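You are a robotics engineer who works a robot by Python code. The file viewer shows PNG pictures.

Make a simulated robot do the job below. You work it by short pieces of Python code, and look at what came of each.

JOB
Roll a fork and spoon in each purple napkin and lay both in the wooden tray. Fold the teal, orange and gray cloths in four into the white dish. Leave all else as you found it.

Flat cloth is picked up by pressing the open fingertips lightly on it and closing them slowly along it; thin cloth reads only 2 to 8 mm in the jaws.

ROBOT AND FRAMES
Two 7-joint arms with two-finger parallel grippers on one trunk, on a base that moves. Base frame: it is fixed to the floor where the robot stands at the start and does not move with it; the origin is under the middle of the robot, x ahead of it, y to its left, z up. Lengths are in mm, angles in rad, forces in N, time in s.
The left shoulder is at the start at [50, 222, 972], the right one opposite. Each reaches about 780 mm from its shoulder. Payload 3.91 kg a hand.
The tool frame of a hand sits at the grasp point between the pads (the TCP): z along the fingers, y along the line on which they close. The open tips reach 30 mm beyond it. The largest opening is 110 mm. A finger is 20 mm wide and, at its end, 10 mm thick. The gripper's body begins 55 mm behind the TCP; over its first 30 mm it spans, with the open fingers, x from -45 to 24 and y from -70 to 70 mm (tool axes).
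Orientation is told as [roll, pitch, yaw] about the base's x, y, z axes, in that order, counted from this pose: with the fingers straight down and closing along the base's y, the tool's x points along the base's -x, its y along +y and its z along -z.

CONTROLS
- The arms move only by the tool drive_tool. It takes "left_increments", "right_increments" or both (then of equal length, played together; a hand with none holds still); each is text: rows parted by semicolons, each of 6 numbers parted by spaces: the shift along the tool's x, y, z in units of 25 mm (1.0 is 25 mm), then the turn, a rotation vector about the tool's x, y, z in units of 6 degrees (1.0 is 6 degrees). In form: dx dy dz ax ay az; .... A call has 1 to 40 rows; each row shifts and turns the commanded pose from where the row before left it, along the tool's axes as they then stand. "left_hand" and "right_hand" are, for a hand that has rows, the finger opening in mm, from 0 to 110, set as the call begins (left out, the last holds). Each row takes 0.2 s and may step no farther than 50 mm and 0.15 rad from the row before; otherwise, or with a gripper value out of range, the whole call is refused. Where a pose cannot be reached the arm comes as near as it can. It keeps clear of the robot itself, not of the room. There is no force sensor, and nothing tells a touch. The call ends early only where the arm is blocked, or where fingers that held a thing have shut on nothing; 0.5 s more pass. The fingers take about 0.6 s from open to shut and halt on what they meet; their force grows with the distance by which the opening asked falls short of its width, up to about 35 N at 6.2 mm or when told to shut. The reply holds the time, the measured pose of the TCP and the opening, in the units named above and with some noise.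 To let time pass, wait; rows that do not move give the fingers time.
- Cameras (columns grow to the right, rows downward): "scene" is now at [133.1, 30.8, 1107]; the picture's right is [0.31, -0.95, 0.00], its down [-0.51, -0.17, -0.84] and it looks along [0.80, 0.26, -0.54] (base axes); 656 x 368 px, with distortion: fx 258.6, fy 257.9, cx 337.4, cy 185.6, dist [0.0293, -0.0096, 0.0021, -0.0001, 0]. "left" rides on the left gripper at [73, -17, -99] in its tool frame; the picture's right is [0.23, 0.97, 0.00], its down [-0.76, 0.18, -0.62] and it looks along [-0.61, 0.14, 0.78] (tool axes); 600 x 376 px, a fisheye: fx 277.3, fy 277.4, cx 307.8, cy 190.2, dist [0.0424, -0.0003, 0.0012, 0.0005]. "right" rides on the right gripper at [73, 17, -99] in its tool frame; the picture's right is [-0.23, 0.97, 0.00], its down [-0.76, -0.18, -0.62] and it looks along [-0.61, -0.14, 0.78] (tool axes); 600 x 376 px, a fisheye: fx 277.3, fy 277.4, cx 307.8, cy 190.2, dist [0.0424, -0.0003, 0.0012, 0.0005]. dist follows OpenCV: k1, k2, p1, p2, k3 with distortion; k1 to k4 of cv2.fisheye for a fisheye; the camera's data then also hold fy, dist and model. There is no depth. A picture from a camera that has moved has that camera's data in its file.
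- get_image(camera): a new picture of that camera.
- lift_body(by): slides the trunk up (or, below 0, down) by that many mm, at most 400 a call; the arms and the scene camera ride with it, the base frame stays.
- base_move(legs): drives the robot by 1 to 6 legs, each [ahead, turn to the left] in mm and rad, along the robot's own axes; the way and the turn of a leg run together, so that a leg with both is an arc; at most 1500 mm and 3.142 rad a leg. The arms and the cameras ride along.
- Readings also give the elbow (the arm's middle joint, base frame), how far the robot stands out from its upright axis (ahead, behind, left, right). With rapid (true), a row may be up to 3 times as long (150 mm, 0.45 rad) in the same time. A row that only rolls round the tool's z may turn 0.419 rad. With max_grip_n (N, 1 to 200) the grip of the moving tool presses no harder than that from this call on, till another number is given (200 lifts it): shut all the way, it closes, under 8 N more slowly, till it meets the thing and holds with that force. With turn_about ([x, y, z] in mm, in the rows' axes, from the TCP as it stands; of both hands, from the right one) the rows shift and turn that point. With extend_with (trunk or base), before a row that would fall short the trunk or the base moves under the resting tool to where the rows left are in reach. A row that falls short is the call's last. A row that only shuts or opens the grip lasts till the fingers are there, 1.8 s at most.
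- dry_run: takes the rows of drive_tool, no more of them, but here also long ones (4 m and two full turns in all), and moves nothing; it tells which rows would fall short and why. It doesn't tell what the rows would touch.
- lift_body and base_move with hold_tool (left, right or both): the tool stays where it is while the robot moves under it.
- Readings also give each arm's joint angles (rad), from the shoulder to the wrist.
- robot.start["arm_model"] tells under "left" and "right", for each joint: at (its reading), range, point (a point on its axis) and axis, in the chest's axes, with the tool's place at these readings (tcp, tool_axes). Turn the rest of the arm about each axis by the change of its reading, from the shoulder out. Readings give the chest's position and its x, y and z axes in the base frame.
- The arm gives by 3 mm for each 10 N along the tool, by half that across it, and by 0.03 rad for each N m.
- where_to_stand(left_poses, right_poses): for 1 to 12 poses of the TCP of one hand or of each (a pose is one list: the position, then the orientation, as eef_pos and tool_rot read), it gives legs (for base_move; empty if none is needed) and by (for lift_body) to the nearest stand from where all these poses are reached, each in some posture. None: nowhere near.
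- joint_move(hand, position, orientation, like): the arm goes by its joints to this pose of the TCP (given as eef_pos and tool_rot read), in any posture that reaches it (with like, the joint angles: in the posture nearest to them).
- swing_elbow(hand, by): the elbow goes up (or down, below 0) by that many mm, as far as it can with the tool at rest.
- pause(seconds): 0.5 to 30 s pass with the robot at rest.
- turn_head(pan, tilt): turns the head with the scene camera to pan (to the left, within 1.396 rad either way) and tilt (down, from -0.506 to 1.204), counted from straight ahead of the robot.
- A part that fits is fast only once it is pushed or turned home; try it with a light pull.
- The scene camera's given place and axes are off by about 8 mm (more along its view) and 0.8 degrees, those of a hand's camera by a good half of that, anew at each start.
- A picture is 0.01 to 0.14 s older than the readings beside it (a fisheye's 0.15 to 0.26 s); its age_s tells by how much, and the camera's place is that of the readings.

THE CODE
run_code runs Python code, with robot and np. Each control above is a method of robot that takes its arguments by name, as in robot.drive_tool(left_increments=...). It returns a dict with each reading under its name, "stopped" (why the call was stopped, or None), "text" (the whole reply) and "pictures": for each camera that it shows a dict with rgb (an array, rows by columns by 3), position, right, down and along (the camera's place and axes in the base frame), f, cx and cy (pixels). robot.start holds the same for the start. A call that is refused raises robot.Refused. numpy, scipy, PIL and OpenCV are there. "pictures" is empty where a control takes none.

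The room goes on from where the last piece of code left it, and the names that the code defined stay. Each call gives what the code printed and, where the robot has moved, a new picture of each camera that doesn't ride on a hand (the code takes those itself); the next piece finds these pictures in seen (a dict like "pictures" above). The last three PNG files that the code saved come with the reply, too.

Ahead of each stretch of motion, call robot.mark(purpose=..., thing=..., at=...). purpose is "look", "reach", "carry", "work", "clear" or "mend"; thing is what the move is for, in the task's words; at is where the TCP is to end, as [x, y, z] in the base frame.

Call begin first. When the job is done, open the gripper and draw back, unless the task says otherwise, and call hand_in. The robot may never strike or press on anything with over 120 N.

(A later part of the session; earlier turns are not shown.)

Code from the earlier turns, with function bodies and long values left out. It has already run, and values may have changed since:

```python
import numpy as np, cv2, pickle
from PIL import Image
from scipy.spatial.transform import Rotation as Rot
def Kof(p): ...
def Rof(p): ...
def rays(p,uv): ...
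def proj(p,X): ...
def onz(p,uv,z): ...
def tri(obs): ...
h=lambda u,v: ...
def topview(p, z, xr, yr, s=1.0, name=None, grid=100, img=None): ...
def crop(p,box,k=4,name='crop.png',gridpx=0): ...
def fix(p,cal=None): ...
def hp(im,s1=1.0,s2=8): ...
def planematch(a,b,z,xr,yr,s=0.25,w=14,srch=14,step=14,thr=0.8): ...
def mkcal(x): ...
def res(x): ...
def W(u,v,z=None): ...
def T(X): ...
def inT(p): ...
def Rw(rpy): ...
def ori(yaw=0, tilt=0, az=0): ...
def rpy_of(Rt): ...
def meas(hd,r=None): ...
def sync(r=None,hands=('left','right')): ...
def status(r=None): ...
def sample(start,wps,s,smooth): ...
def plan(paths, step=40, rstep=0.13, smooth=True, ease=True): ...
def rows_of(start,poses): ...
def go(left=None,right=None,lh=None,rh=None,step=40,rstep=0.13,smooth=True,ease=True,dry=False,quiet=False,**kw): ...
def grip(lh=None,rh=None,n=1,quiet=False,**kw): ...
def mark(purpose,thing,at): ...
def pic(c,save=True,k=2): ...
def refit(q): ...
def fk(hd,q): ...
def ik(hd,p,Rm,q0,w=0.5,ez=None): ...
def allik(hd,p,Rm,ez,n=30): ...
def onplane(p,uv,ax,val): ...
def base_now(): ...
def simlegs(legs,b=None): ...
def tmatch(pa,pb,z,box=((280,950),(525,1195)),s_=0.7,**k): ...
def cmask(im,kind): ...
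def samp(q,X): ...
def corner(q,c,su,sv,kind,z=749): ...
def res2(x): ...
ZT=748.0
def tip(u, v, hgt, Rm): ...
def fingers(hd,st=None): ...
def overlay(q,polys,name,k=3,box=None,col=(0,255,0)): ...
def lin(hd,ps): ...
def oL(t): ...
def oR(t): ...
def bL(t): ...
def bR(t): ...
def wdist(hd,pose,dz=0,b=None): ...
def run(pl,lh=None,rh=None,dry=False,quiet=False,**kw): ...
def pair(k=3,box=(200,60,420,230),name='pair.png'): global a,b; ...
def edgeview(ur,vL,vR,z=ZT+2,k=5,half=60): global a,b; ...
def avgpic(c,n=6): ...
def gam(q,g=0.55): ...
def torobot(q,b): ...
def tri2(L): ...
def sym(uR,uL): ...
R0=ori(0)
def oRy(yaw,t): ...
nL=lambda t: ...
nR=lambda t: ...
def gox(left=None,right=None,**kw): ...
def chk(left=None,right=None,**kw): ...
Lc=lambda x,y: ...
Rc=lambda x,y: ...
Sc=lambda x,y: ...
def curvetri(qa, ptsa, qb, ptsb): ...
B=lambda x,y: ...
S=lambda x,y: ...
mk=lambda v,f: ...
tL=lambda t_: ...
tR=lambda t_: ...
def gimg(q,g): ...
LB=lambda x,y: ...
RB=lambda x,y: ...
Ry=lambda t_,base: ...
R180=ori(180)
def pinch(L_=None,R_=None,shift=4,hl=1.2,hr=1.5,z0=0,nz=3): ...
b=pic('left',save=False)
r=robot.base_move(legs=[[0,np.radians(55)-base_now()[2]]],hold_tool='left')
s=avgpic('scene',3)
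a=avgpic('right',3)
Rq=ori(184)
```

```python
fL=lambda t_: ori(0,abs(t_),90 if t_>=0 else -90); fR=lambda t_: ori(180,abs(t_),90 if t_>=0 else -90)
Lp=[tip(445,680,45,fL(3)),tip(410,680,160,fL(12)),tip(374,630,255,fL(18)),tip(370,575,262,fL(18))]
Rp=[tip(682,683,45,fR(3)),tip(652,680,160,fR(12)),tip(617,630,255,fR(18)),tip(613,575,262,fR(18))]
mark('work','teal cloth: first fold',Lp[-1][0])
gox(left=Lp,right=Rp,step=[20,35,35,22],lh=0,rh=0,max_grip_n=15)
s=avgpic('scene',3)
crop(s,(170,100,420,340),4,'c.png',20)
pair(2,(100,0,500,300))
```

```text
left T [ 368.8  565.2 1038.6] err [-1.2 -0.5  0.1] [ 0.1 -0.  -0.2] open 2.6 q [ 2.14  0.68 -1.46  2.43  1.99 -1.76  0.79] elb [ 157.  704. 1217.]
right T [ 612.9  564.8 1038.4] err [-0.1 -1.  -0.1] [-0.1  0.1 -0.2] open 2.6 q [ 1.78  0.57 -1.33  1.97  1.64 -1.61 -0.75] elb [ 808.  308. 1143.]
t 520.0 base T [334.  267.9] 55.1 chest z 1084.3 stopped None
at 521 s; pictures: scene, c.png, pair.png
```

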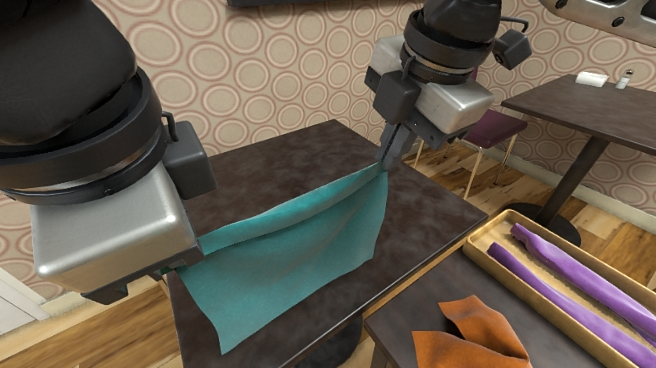

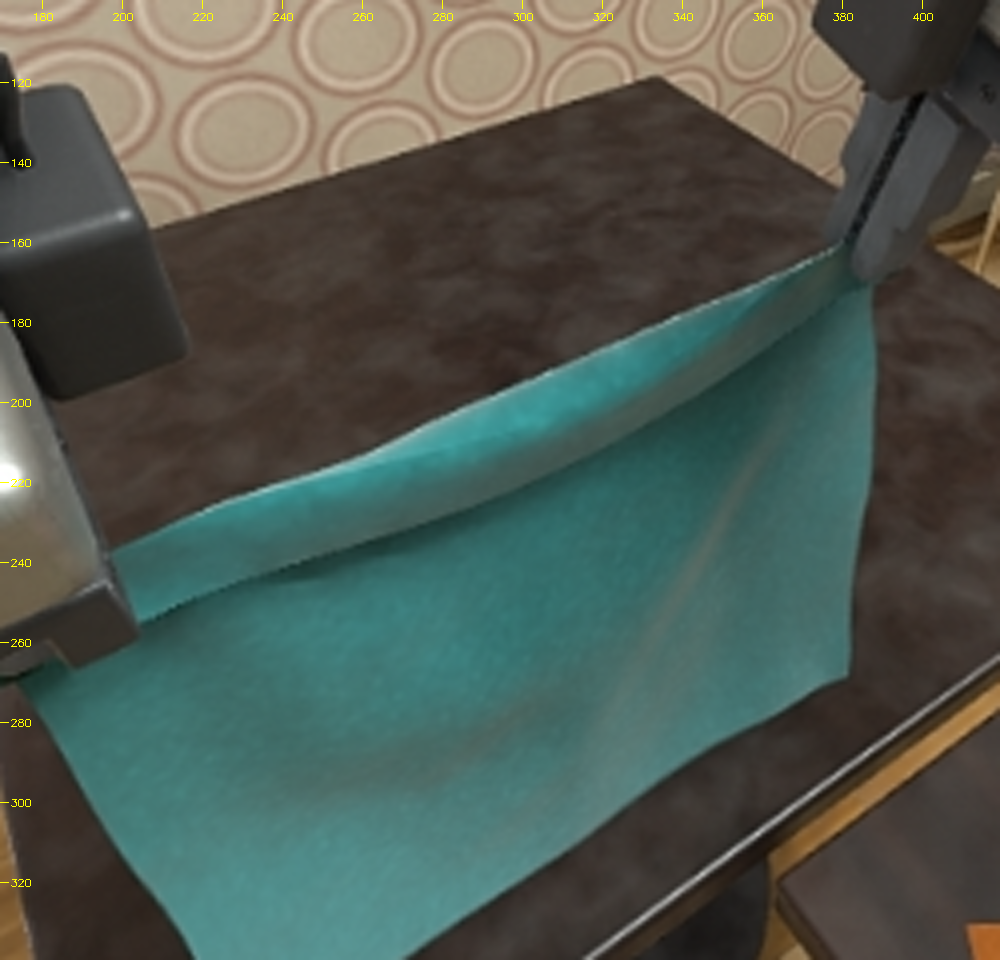

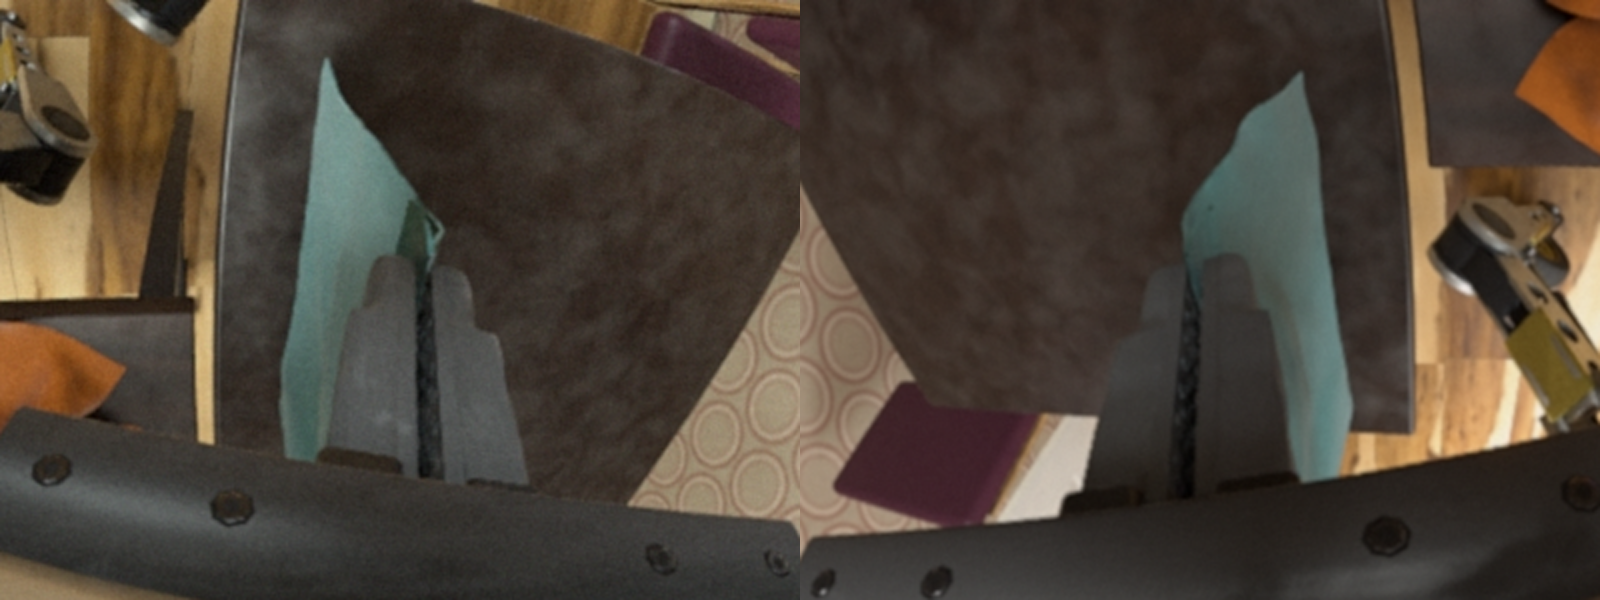

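```python
crop(s,(200,320,260,368),8,'c.png',10)
print(tri([(s,(222,353.5)),(b,(263,29))]),tri([(s,(381.5,268.5)),(a,(351,36))]))
```

```text
(array([343.1, 590.7, 772.3]), [0.6, 0.6]) (array([629.1, 579.4, 759.4]), [12.6, 12.6])
at 521 s; pictures: c.png
```

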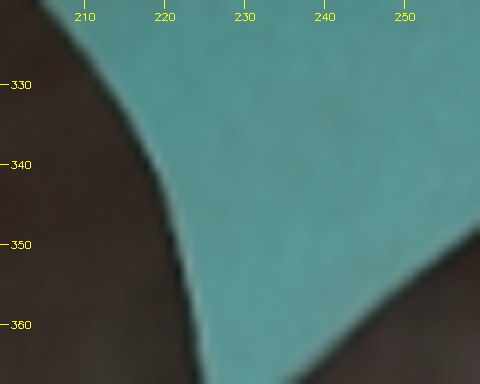

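```python
import time
def tealtip(q,box,mode):
    im=q['rgb'].astype(int); m=(im[...,1]>im[...,0]+18)&(im[...,2]>im[...,0]+12)
    x0,y0,x1,y1=box; ys,xs=np.nonzero(m[y0:y1,x0:x1]); k=np.argmax(mode[0]*xs+mode[1]*ys); return (xs[k]+x0,ys[k]+y0)
for i in range(4):
    s=pic('scene',save=False); a=pic('right',save=False); b=pic('left',save=False)
    p1,p2,p3,p4=tealtip(s,(180,280,300,368),(-0.3,1)),tealtip(b,(220,0,330,80),(0,-1)),tealtip(s,(340,220,400,300),(1,1)),tealtip(a,(300,0,400,80),(0,-1))
    print(p1,p2,p3,p4,tri([(s,p1),(b,p2)]),tri([(s,p3),(a,p4)])); time.sleep(0.35)
```

```text
(np.int64(224), np.int64(361)) (np.int64(255), np.int64(29)) (np.int64(374), np.int64(261)) (np.int64(355), np.int64(38)) (array([343.6, 580.3, 772.4]), [1.6, 1.6]) (array([624.2, 583.4, 770.9]), [1.7, 1.7])
(np.int64(224), np.int64(361)) (np.int64(254), np.int64(30)) (np.int64(374), np.int64(261)) (np.int64(355), np.int64(40)) (array([344.3, 578.4, 776.6]), [1.8, 1.8]) (array([622.5, 582.7, 774. ]), [2.3, 2.3])
(np.int64(224), np.int64(361)) (np.int64(254), np.int64(30)) (np.int64(374), np.int64(261)) (np.int64(355), np.int64(39)) (array([344.3, 578.4, 776.6]), [1.8, 1.8]) (array([623.4, 583. , 772.4]), [2.0, 2.0])
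(np.int64(224), np.int64(361)) (np.int64(254), np.int64(30)) (np.int64(374), np.int64(261)) (np.int64(355), np.int64(40)) (array([344.3, 578.4, 776.6]), [1.8, 1.8]) (array([622.5, 582.7, 774. ]), [2.3, 2.3])
at 523 s; pictures: none, as the robot has not moved
```

```python
uL,uR=370,613
P=[(576,244,18),(590,228,18),(660,160,16),(735,92,12)]
gox(left=[tip(uL,v,h,fL(t_)) for v,h,t_ in P],right=[tip(uR,v,h,fR(t_)) for v,h,t_ in P],step=[14,16,28,28])
s=avgpic('scene',3)
topview(s,ZT+2,(300,700),(530,830),2.5,'top.png',50)
pair(2,(100,0,500,300))
```

```text
left T [369.8 728.7 869.5] err [-0.2 -0.1  0.2] [ 0.1 -0.2 -0.2] open 2.6 q [ 1.7   1.   -1.83  2.14  1.34 -1.44  0.21] elb [  85.  720. 1102.]
right T [613.  728.6 869.2] err [-0.  -0.1 -0.1] [0.1 0.  0.1] open 2.6 q [ 1.49  0.09 -1.54  1.16  1.39 -1.37 -1.11] elb [ 721.  421. 1059.]
t 525.2 base T [334.  267.9] 55.1 chest z 1084.0 stopped None
at 525 s; pictures: scene, top.png, pair.png
```

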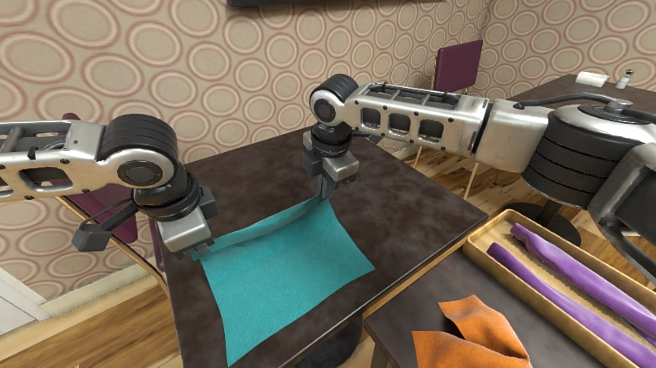

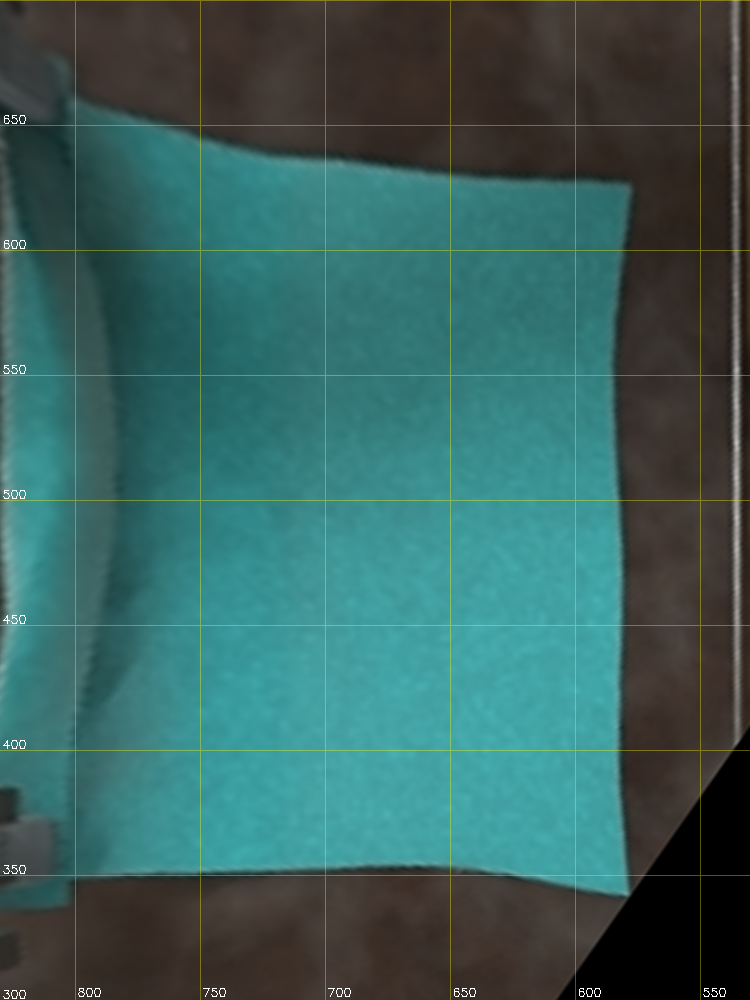

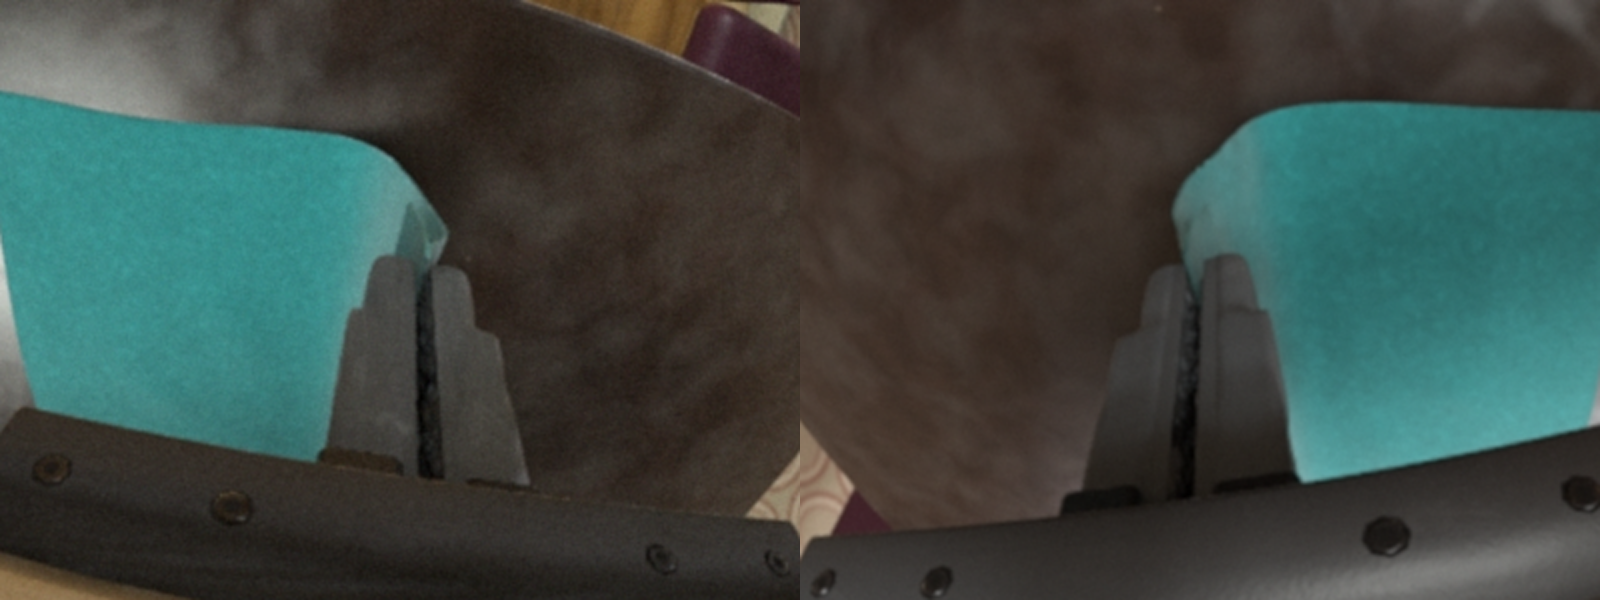

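```python
P=[(368,702,86,10),(365,657,62,6),(363,626,32,0)]
gox(left=[tip(u,v,h,fL(t_)) for u,v,h,t_ in P],right=[tip(u+243,v,h,fR(t_)) for u,v,h,t_ in P],step=[24,24,20])
s=avgpic('scene',3)
crop(s,(190,200,400,368),5,'c.png')
pair(2,(100,0,500,300))
i1=topview(b,ZT+2,(320,440),(560,760),4,None,20); i2=topview(a,ZT+2,(540,660),(560,760),4,None,20)
Image.fromarray(np.vstack([i2,i1])).save('e.png')
```

```text
left T [362.9 625.6 810. ] err [-0.1 -0.4  0. ] [ 0.2 -0.  -0.2] open 2.6 q [ 1.55  0.94 -1.89  2.31  1.33 -1.33  0.44] elb [ 102.  725. 1073.]
right T [605.5 625.3 810.2] err [-0.5 -0.7  0.2] [ 0.2  0.2 -0.1] open 2.6 q [ 1.42  0.27 -1.64  1.51  1.43 -1.45 -0.93] elb [ 760.  383. 1038.]
t 527.1 base T [334.  267.9] 55.1 chest z 1083.4 stopped None
at 527 s; pictures: scene, c.png, pair.png, e.png
```

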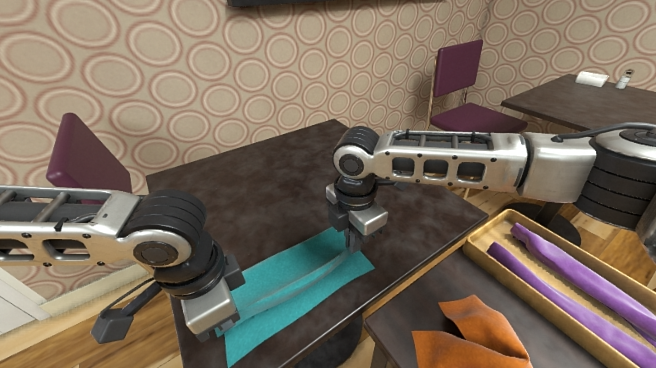

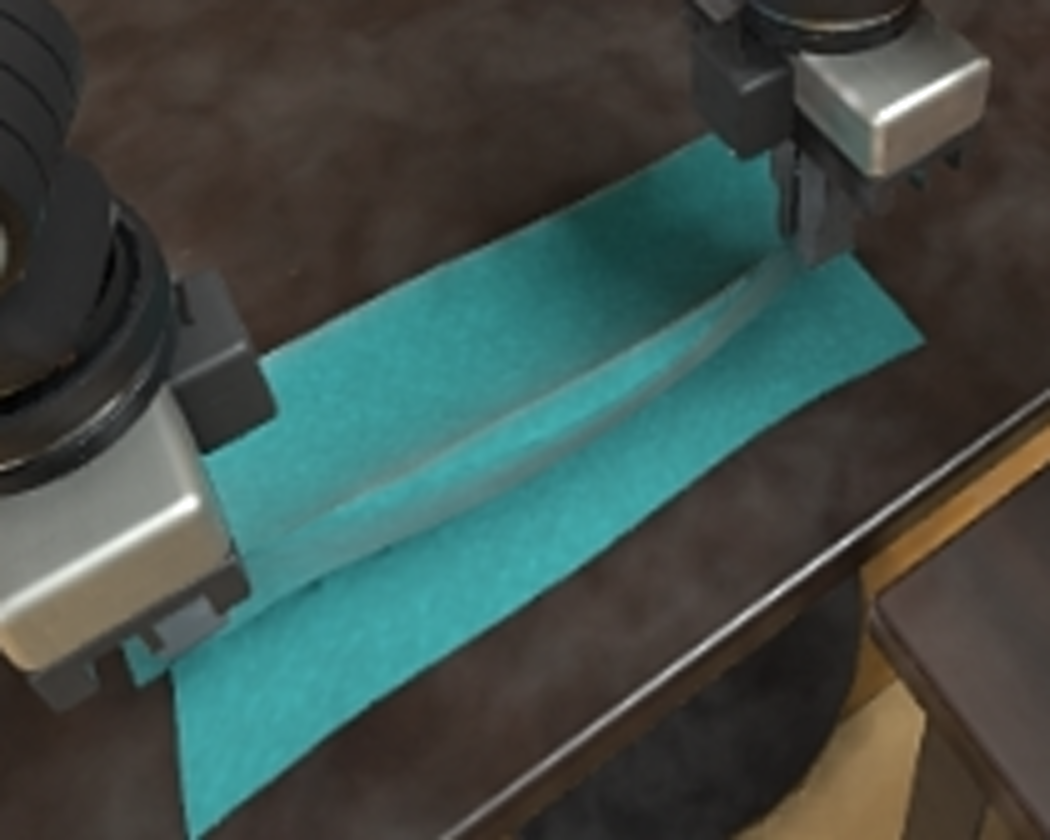

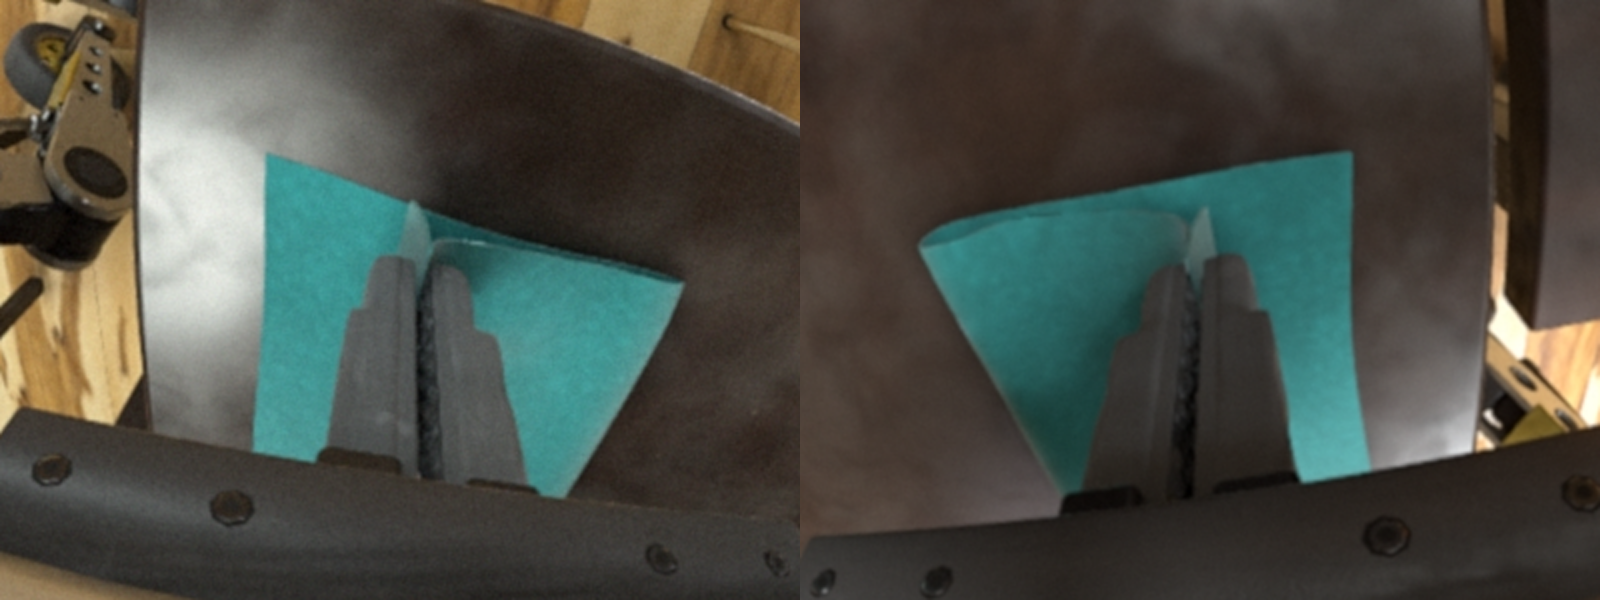

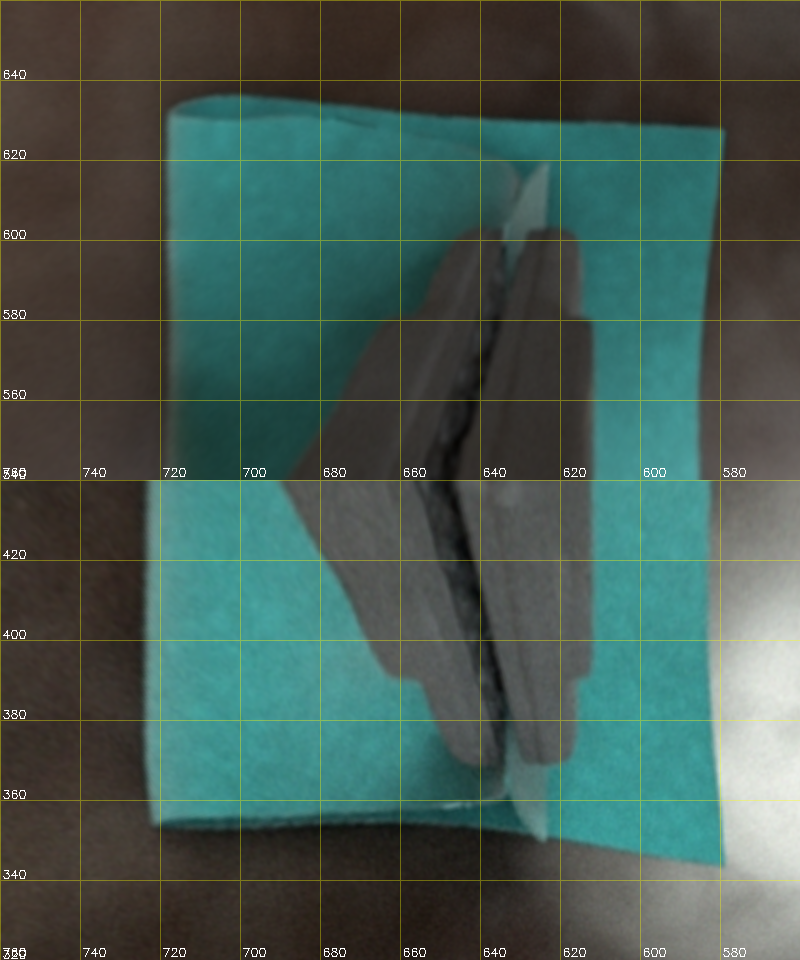

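```python
P=[(363,618,21,-12),(363,620,11,-12),(363,622,4.5,0)]
gox(left=[tip(u,v,h,fL(t_)) for u,v,h,t_ in P],right=[tip(u+243.5,v,h+0.3,fR(t_)) for u,v,h,t_ in P],step=[12,8,6],rstep=0.1)
pair(2,(100,0,500,300),'p0.png')
mark('clear','teal cloth',tip(363,604,40,R0)[0])
V=(620,613,606,604)
run({'left':[tip(363,v,4.5,R0) for v in V],'right':[tip(606.5,v,4.8,R180) for v in V]},lh=38,rh=38)
pair(2,(100,0,500,300),'p1.png')
gox(left=[tip(363,604,45,R0)],right=[tip(606.5,604,45,R180)],step=20,quiet=True)
s=avgpic('scene',3); a=avgpic('right',2); b=avgpic('left',3)
i1=topview(b,ZT+3,(320,440),(560,760),4,None,20); i2=topview(a,ZT+3,(540,660),(560,760),4,None,20)
Image.fromarray(np.vstack([i2,i1])).save('e.png')
```

```text
left T [363.2 621.6 783.2] err [ 0.2 -0.4  0.7] [-0.3 -0.1 -0.1] open 2.6 q [ 1.47  0.92 -1.91  2.27  1.25 -1.29  0.45] elb [ 107.  725. 1058.]
right T [605.8 621.3 783. ] err [-0.7 -0.7  0.2] [ 0.1  0.1 -0.1] open 2.6 q [ 1.37  0.27 -1.66  1.49  1.39 -1.41 -0.94] elb [ 758.  381. 1023.]
t 529.0 base T [334.  267.9] 55.1 chest z 1083.5 stopped None
left T [362.3 603.4 783.2] err [-0.7 -0.6  0.7] [-0.2 -0.1 -0.1] open 37.6 q [ 1.48  0.89 -1.94  2.32  1.22 -1.29  0.53] elb [ 115.  727. 1058.]
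right T [606.2 603.2 783. ] err [-0.3 -0.8  0.2] [ 0.1  0.1 -0.1] open 37.4 q [ 1.36  0.32 -1.67  1.58  1.37 -1.41 -0.9 ] elb [ 769.  370. 1023.]
t 530.1 base T [334.  267.9] 55.1 chest z 1084.5 stopped None
at 531 s; pictures: scene, p0.png, p1.png, e.png
```

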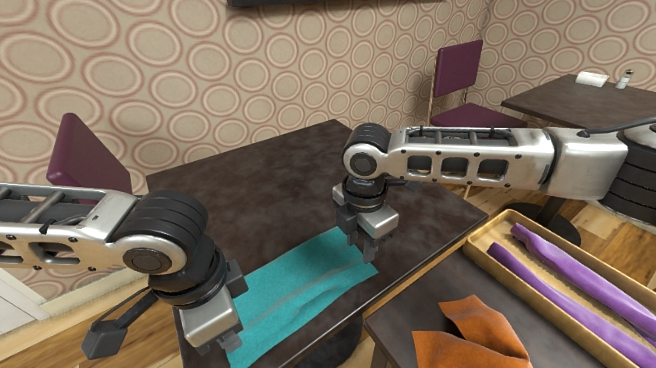

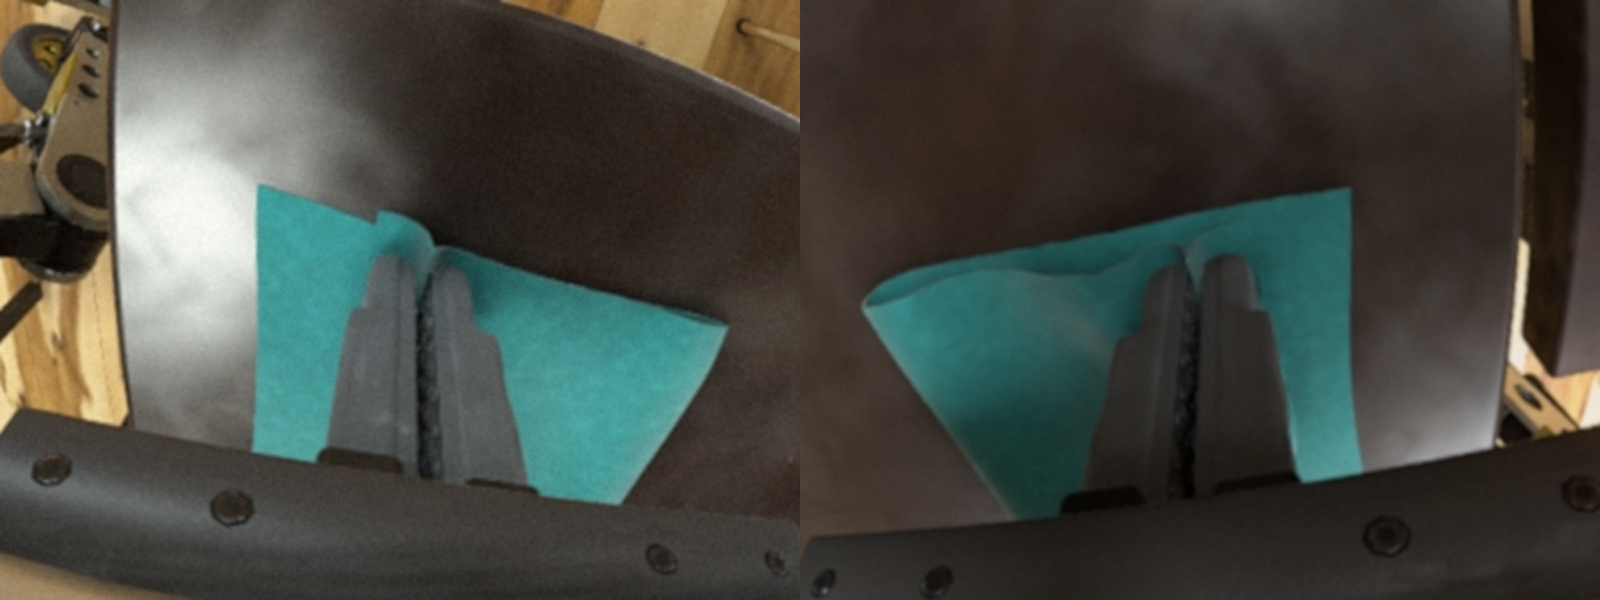

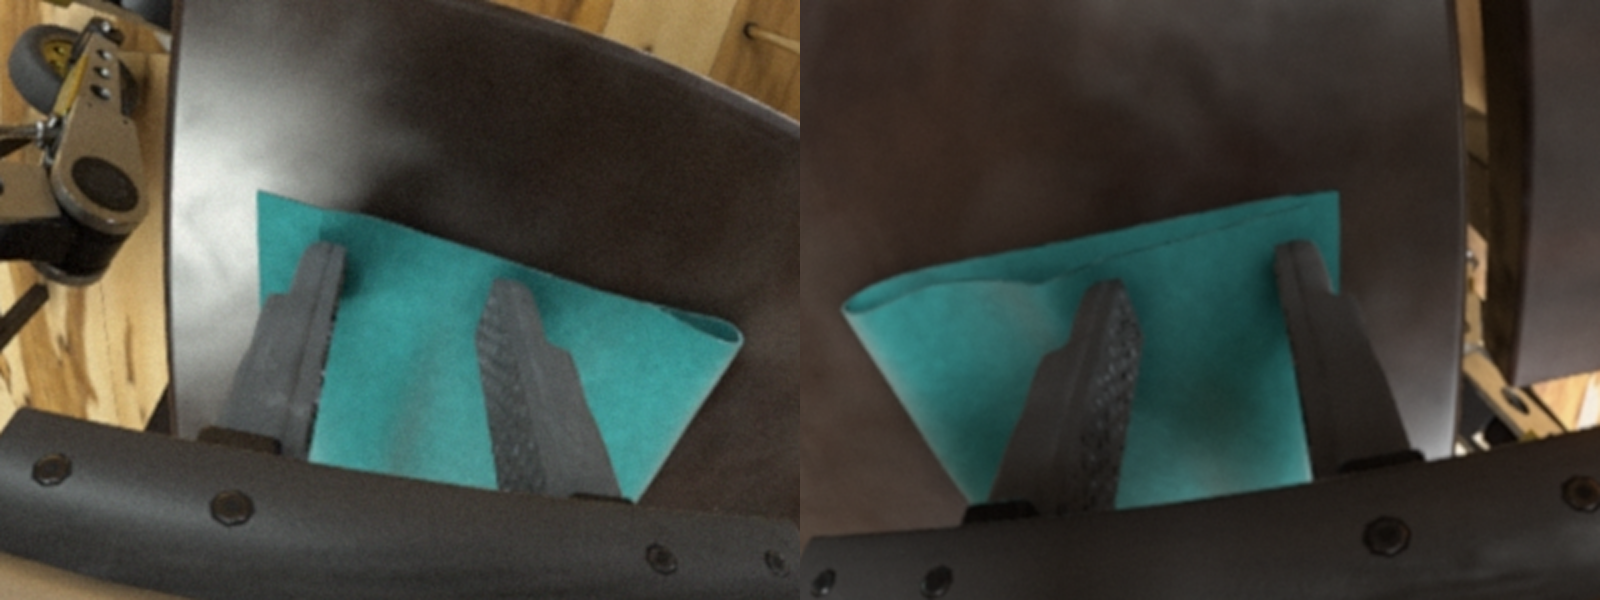

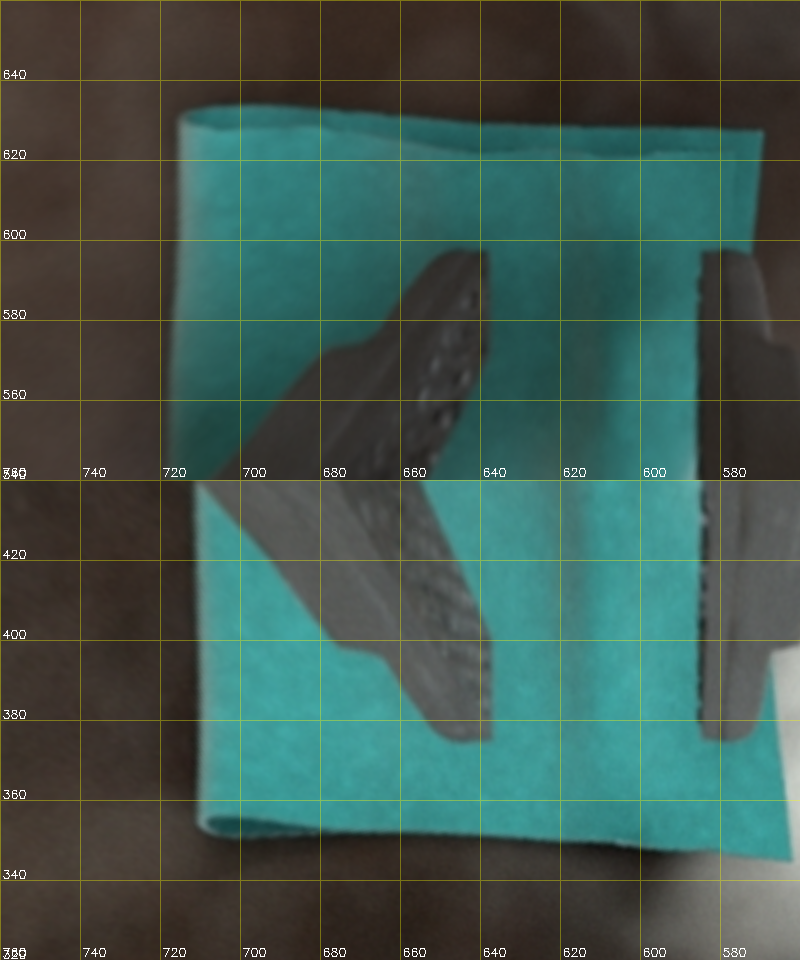

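```python
gL=lambda t_=0,k=9: Rot.from_rotvec([0,-np.radians(t_),0]).as_matrix()@ori(-90,k,-90)
gR=lambda t_=0,k=9: Rot.from_rotvec([0,-np.radians(t_),0]).as_matrix()@ori(90,k,90)
print(gL(10)[:,2],gR(10)[:,2])
mark('reach','teal cloth: short end',tip(598,696,4,gL())[0])
gox(left=[tip(450,700,70,ori(-45,4,-90)),tip(560,725,60,ori(-82,9,-90)),tip(598,698,35,gL())],right=[tip(615,580,60,ori(135,4,90)),tip(602,585,55,ori(98,9,90)),tip(598,592,35,gR())],step=[40,40,25],rstep=0.145,lh=38,rh=38)
s=avgpic('scene',3); a=avgpic('right',2); b=avgpic('left',3)
topview(s,ZT+4,(300,700),(530,830),2.5,'top.png',50)
i1=topview(b,ZT+4,(540,660),(640,740),5,None,10); i2=topview(a,ZT+4,(540,660),(550,650),5,None,10)
Image.fromarray(np.hstack([i1,i2])).save('e.png')
pair(2,(100,0,500,300))
```

```text
[ 0.17 -0.16 -0.97] [ 0.17  0.16 -0.97]
left T [598.1 701.5 812.8] err [ 0.1 -1.2  0.2] [-0.1 -0.1 -0.2] open 37.6 q [ 1.47  0.2  -1.7   1.12  1.7  -1.4  -1.64] elb [ 316.  701. 1051.]
right T [598.1 586.5 812.7] err [ 0.1 -0.8  0.1] [ 0.1  0.2 -0.1] open 37.6 q [ 1.33  0.44 -1.57  1.84  1.22 -1.41  0.8 ] elb [ 789.  340. 1018.]
t 534.7 base T [334.  267.9] 55.1 chest z 1083.5 stopped None
at 535 s; pictures: scene, top.png, e.png, pair.png
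```

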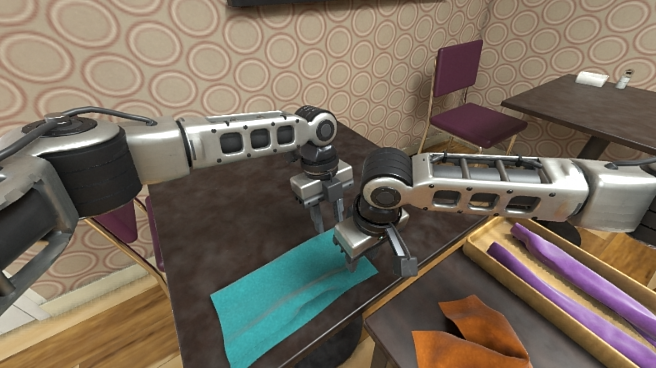

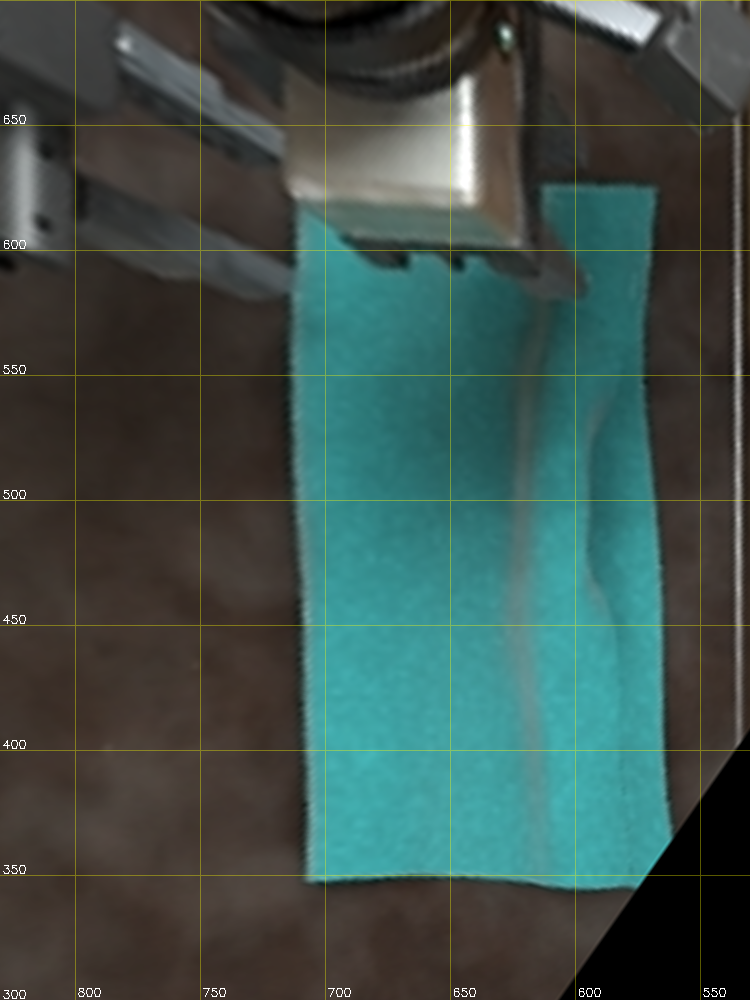

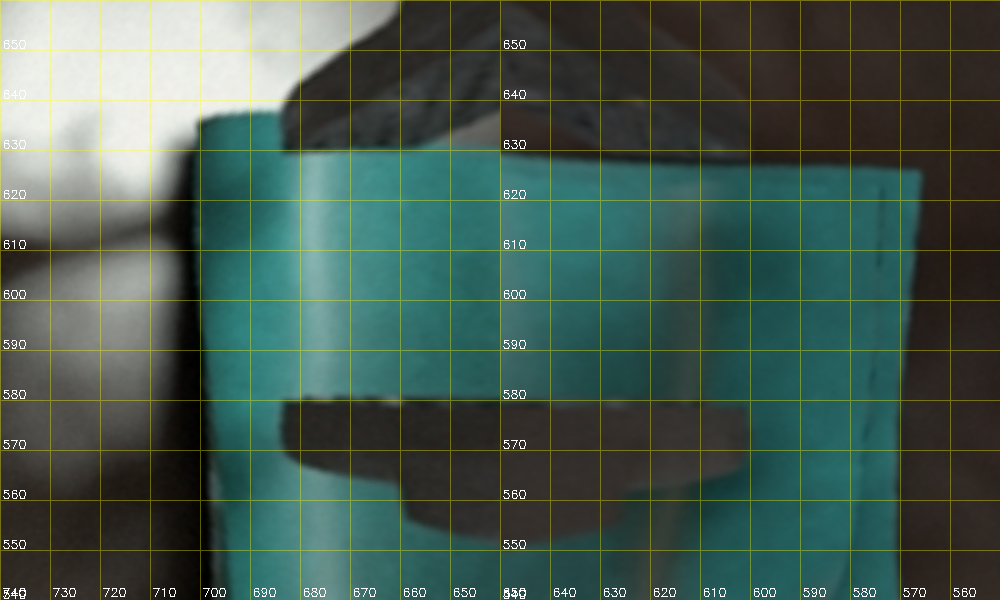

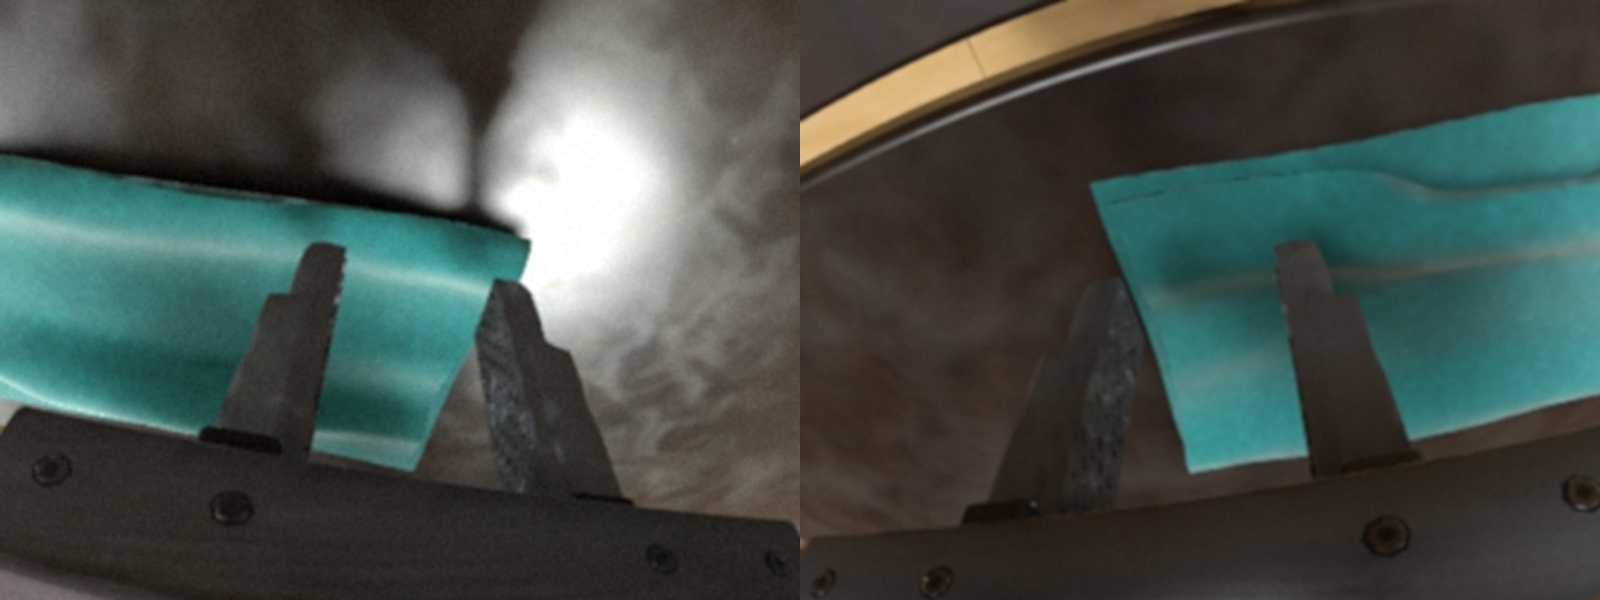

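```python
pinch(L_=(606.5,691,gL(),(-1,0)),R_=(599,592,gR(),(-1,0)),hl=3.6,hr=3.8,shift=3)
pair(2,(100,0,500,300))
```

```text
left err [-0.1 -0.4  1.6]
right err [-0.5 -0.4  2.3]
left T [603.1 694.8 782.9] err [-0.4 -0.9  1.7] [-0.2 -0.2 -0. ] open 5.3 q [ 1.43  0.17 -1.74  1.08  1.7  -1.34 -1.65] elb [ 323.  695. 1038.]
right T [596.  587.5 783.8] err [-0.   0.2  2.4] [0.2 0.  0.1] open 2.6 q [ 1.28  0.43 -1.6   1.8   1.16 -1.37  0.79] elb [ 784.  340. 1002.]
t 539.7 base T [334.  267.9] 55.1 chest z 1083.2 stopped None
at 540 s; pictures: scene, pair.png
```

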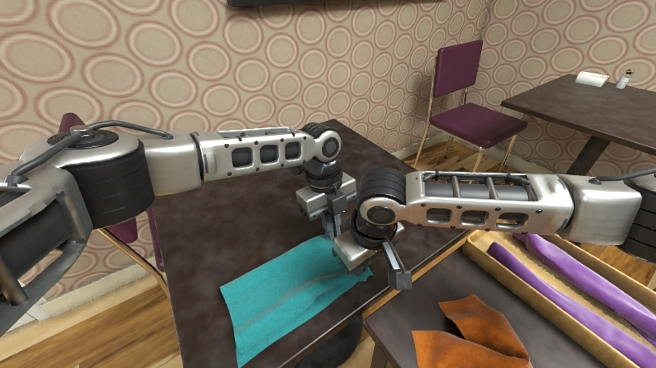

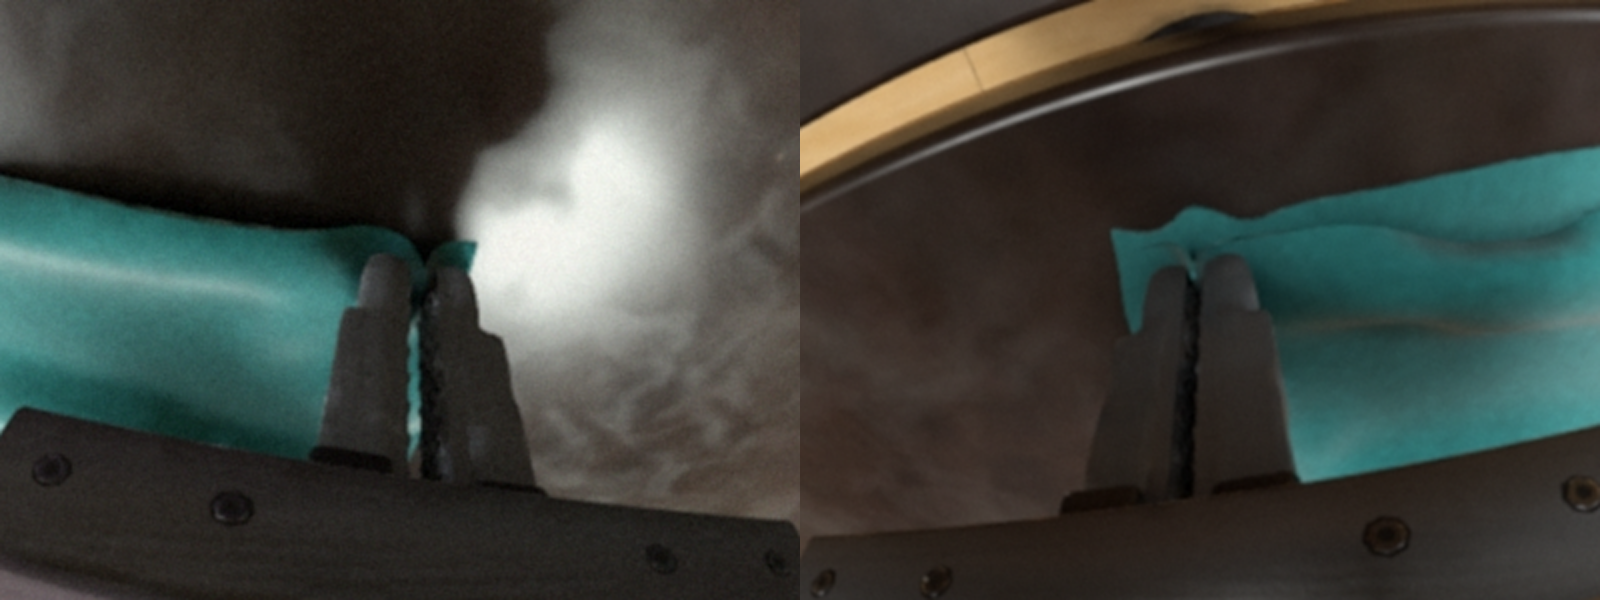

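```python
a=avgpic('right',5); s=avgpic('scene',4)
im=gimg(a,0.6)[85:185,240:360]
Image.fromarray(cv2.resize(im,None,fx=10,fy=10,interpolation=cv2.INTER_CUBIC)).save('c.png')
crop(s,(320,235,400,305),12,'c2.png')
topview(a,ZT+3,(540,660),(550,650),7,'e.png',10,img=gimg(a,0.6))
```

```text
at 540 s; pictures: c.png, c2.png, e.png
```

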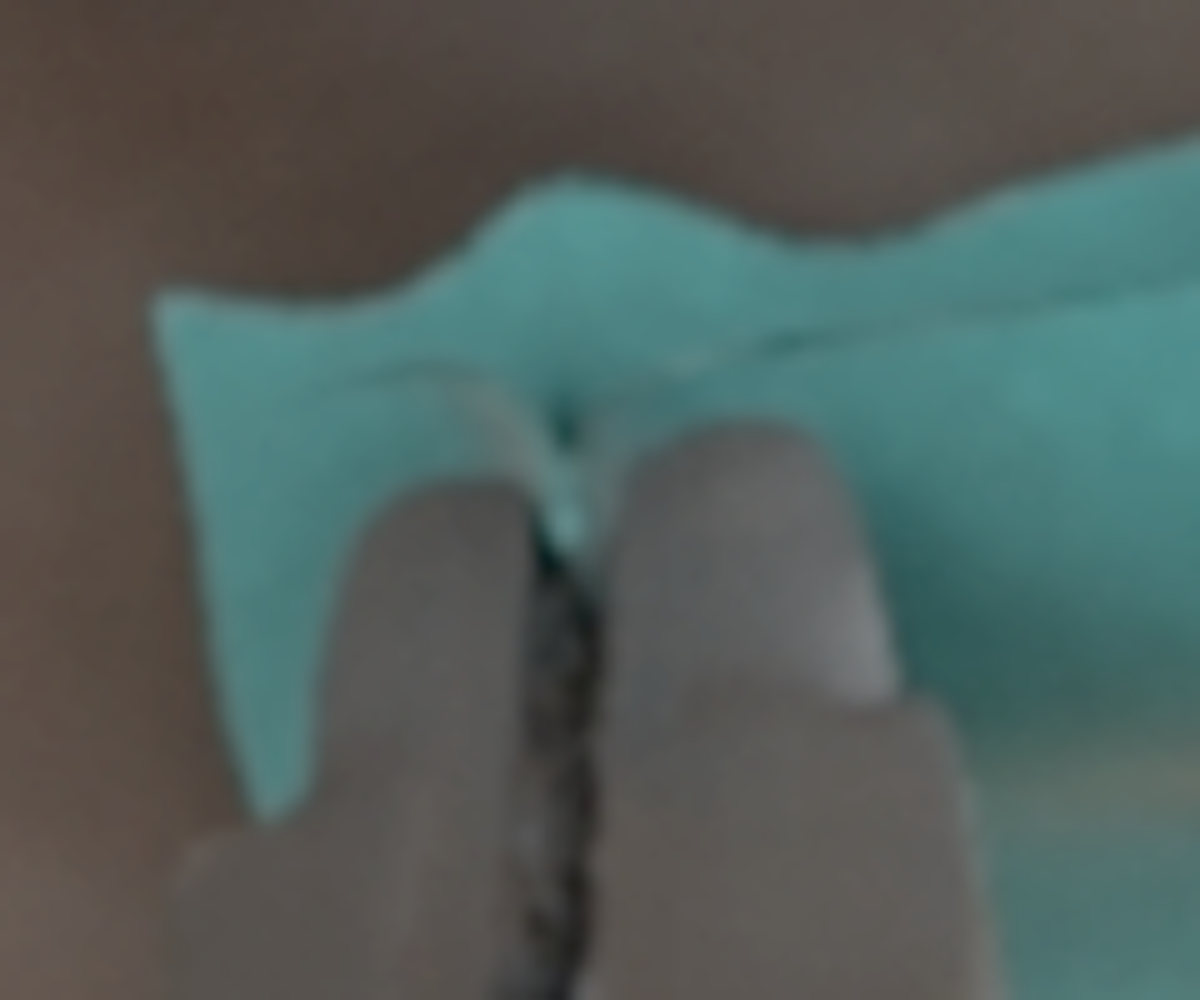

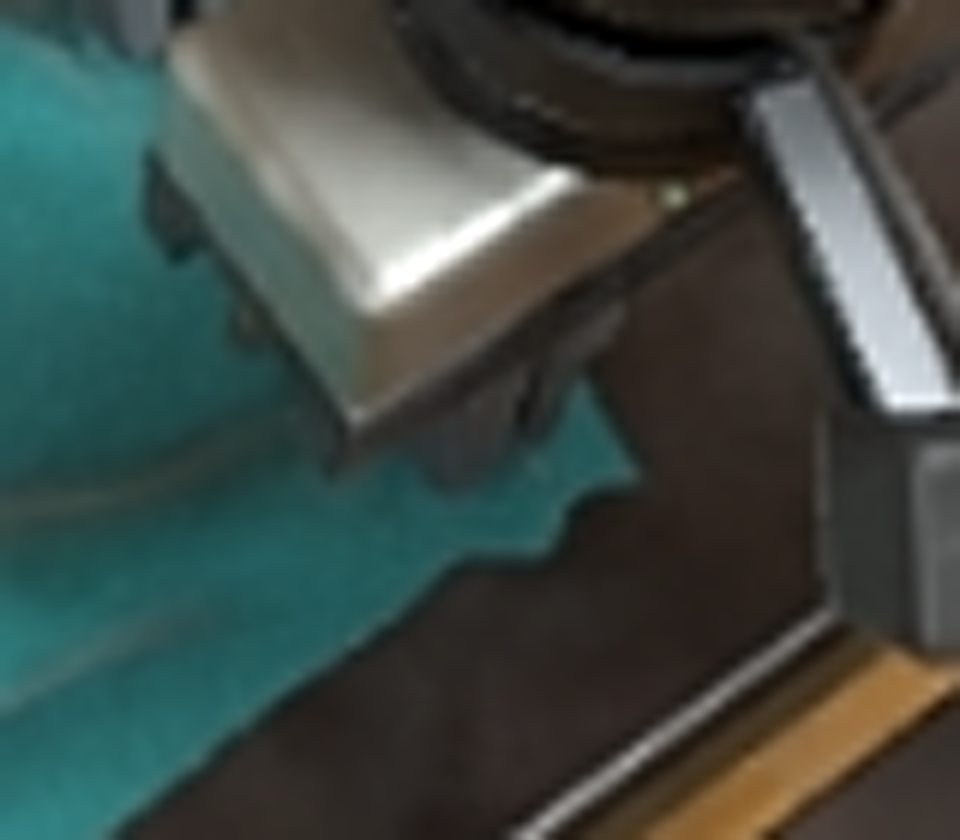

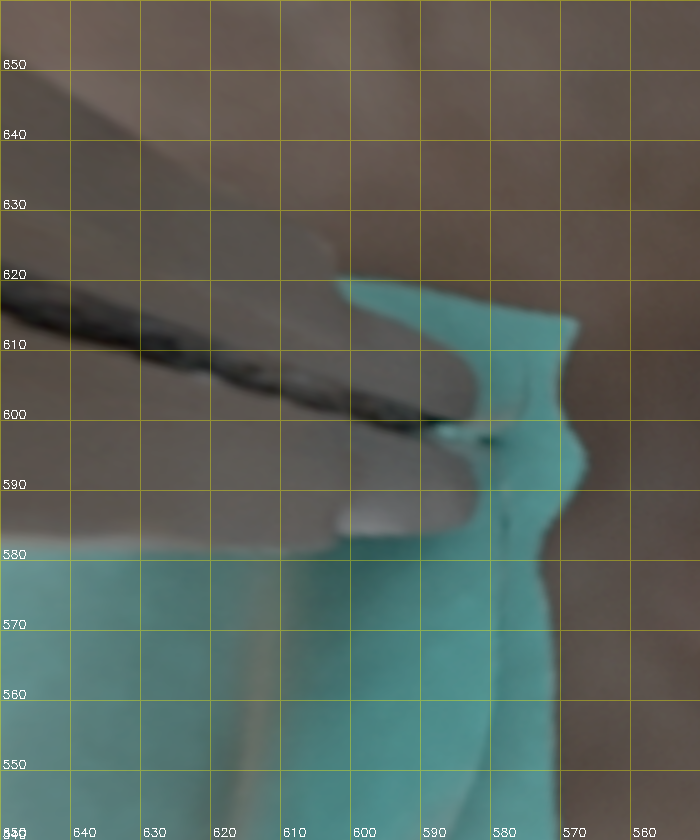

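```python
mark('mend','teal cloth: short end',tip(601,578,2,gR())[0])
run({'right':[tip(598,592,4.6,gR()),tip(599,592,5.5,gR()),tip(600,591,8,gR())]},rh=42,quiet=True)
gox(right=[tip(601,580,16,gR())],step=10,quiet=True)
a=avgpic('right',4)
topview(a,ZT+3,(540,660),(550,650),7,'e.png',10,img=gimg(a,0.6))
```

```text
right err [-0.4 -1.1 -0.3]
right err [ 0.2 -0.9  0.8]
at 542 s; pictures: scene, e.png
```

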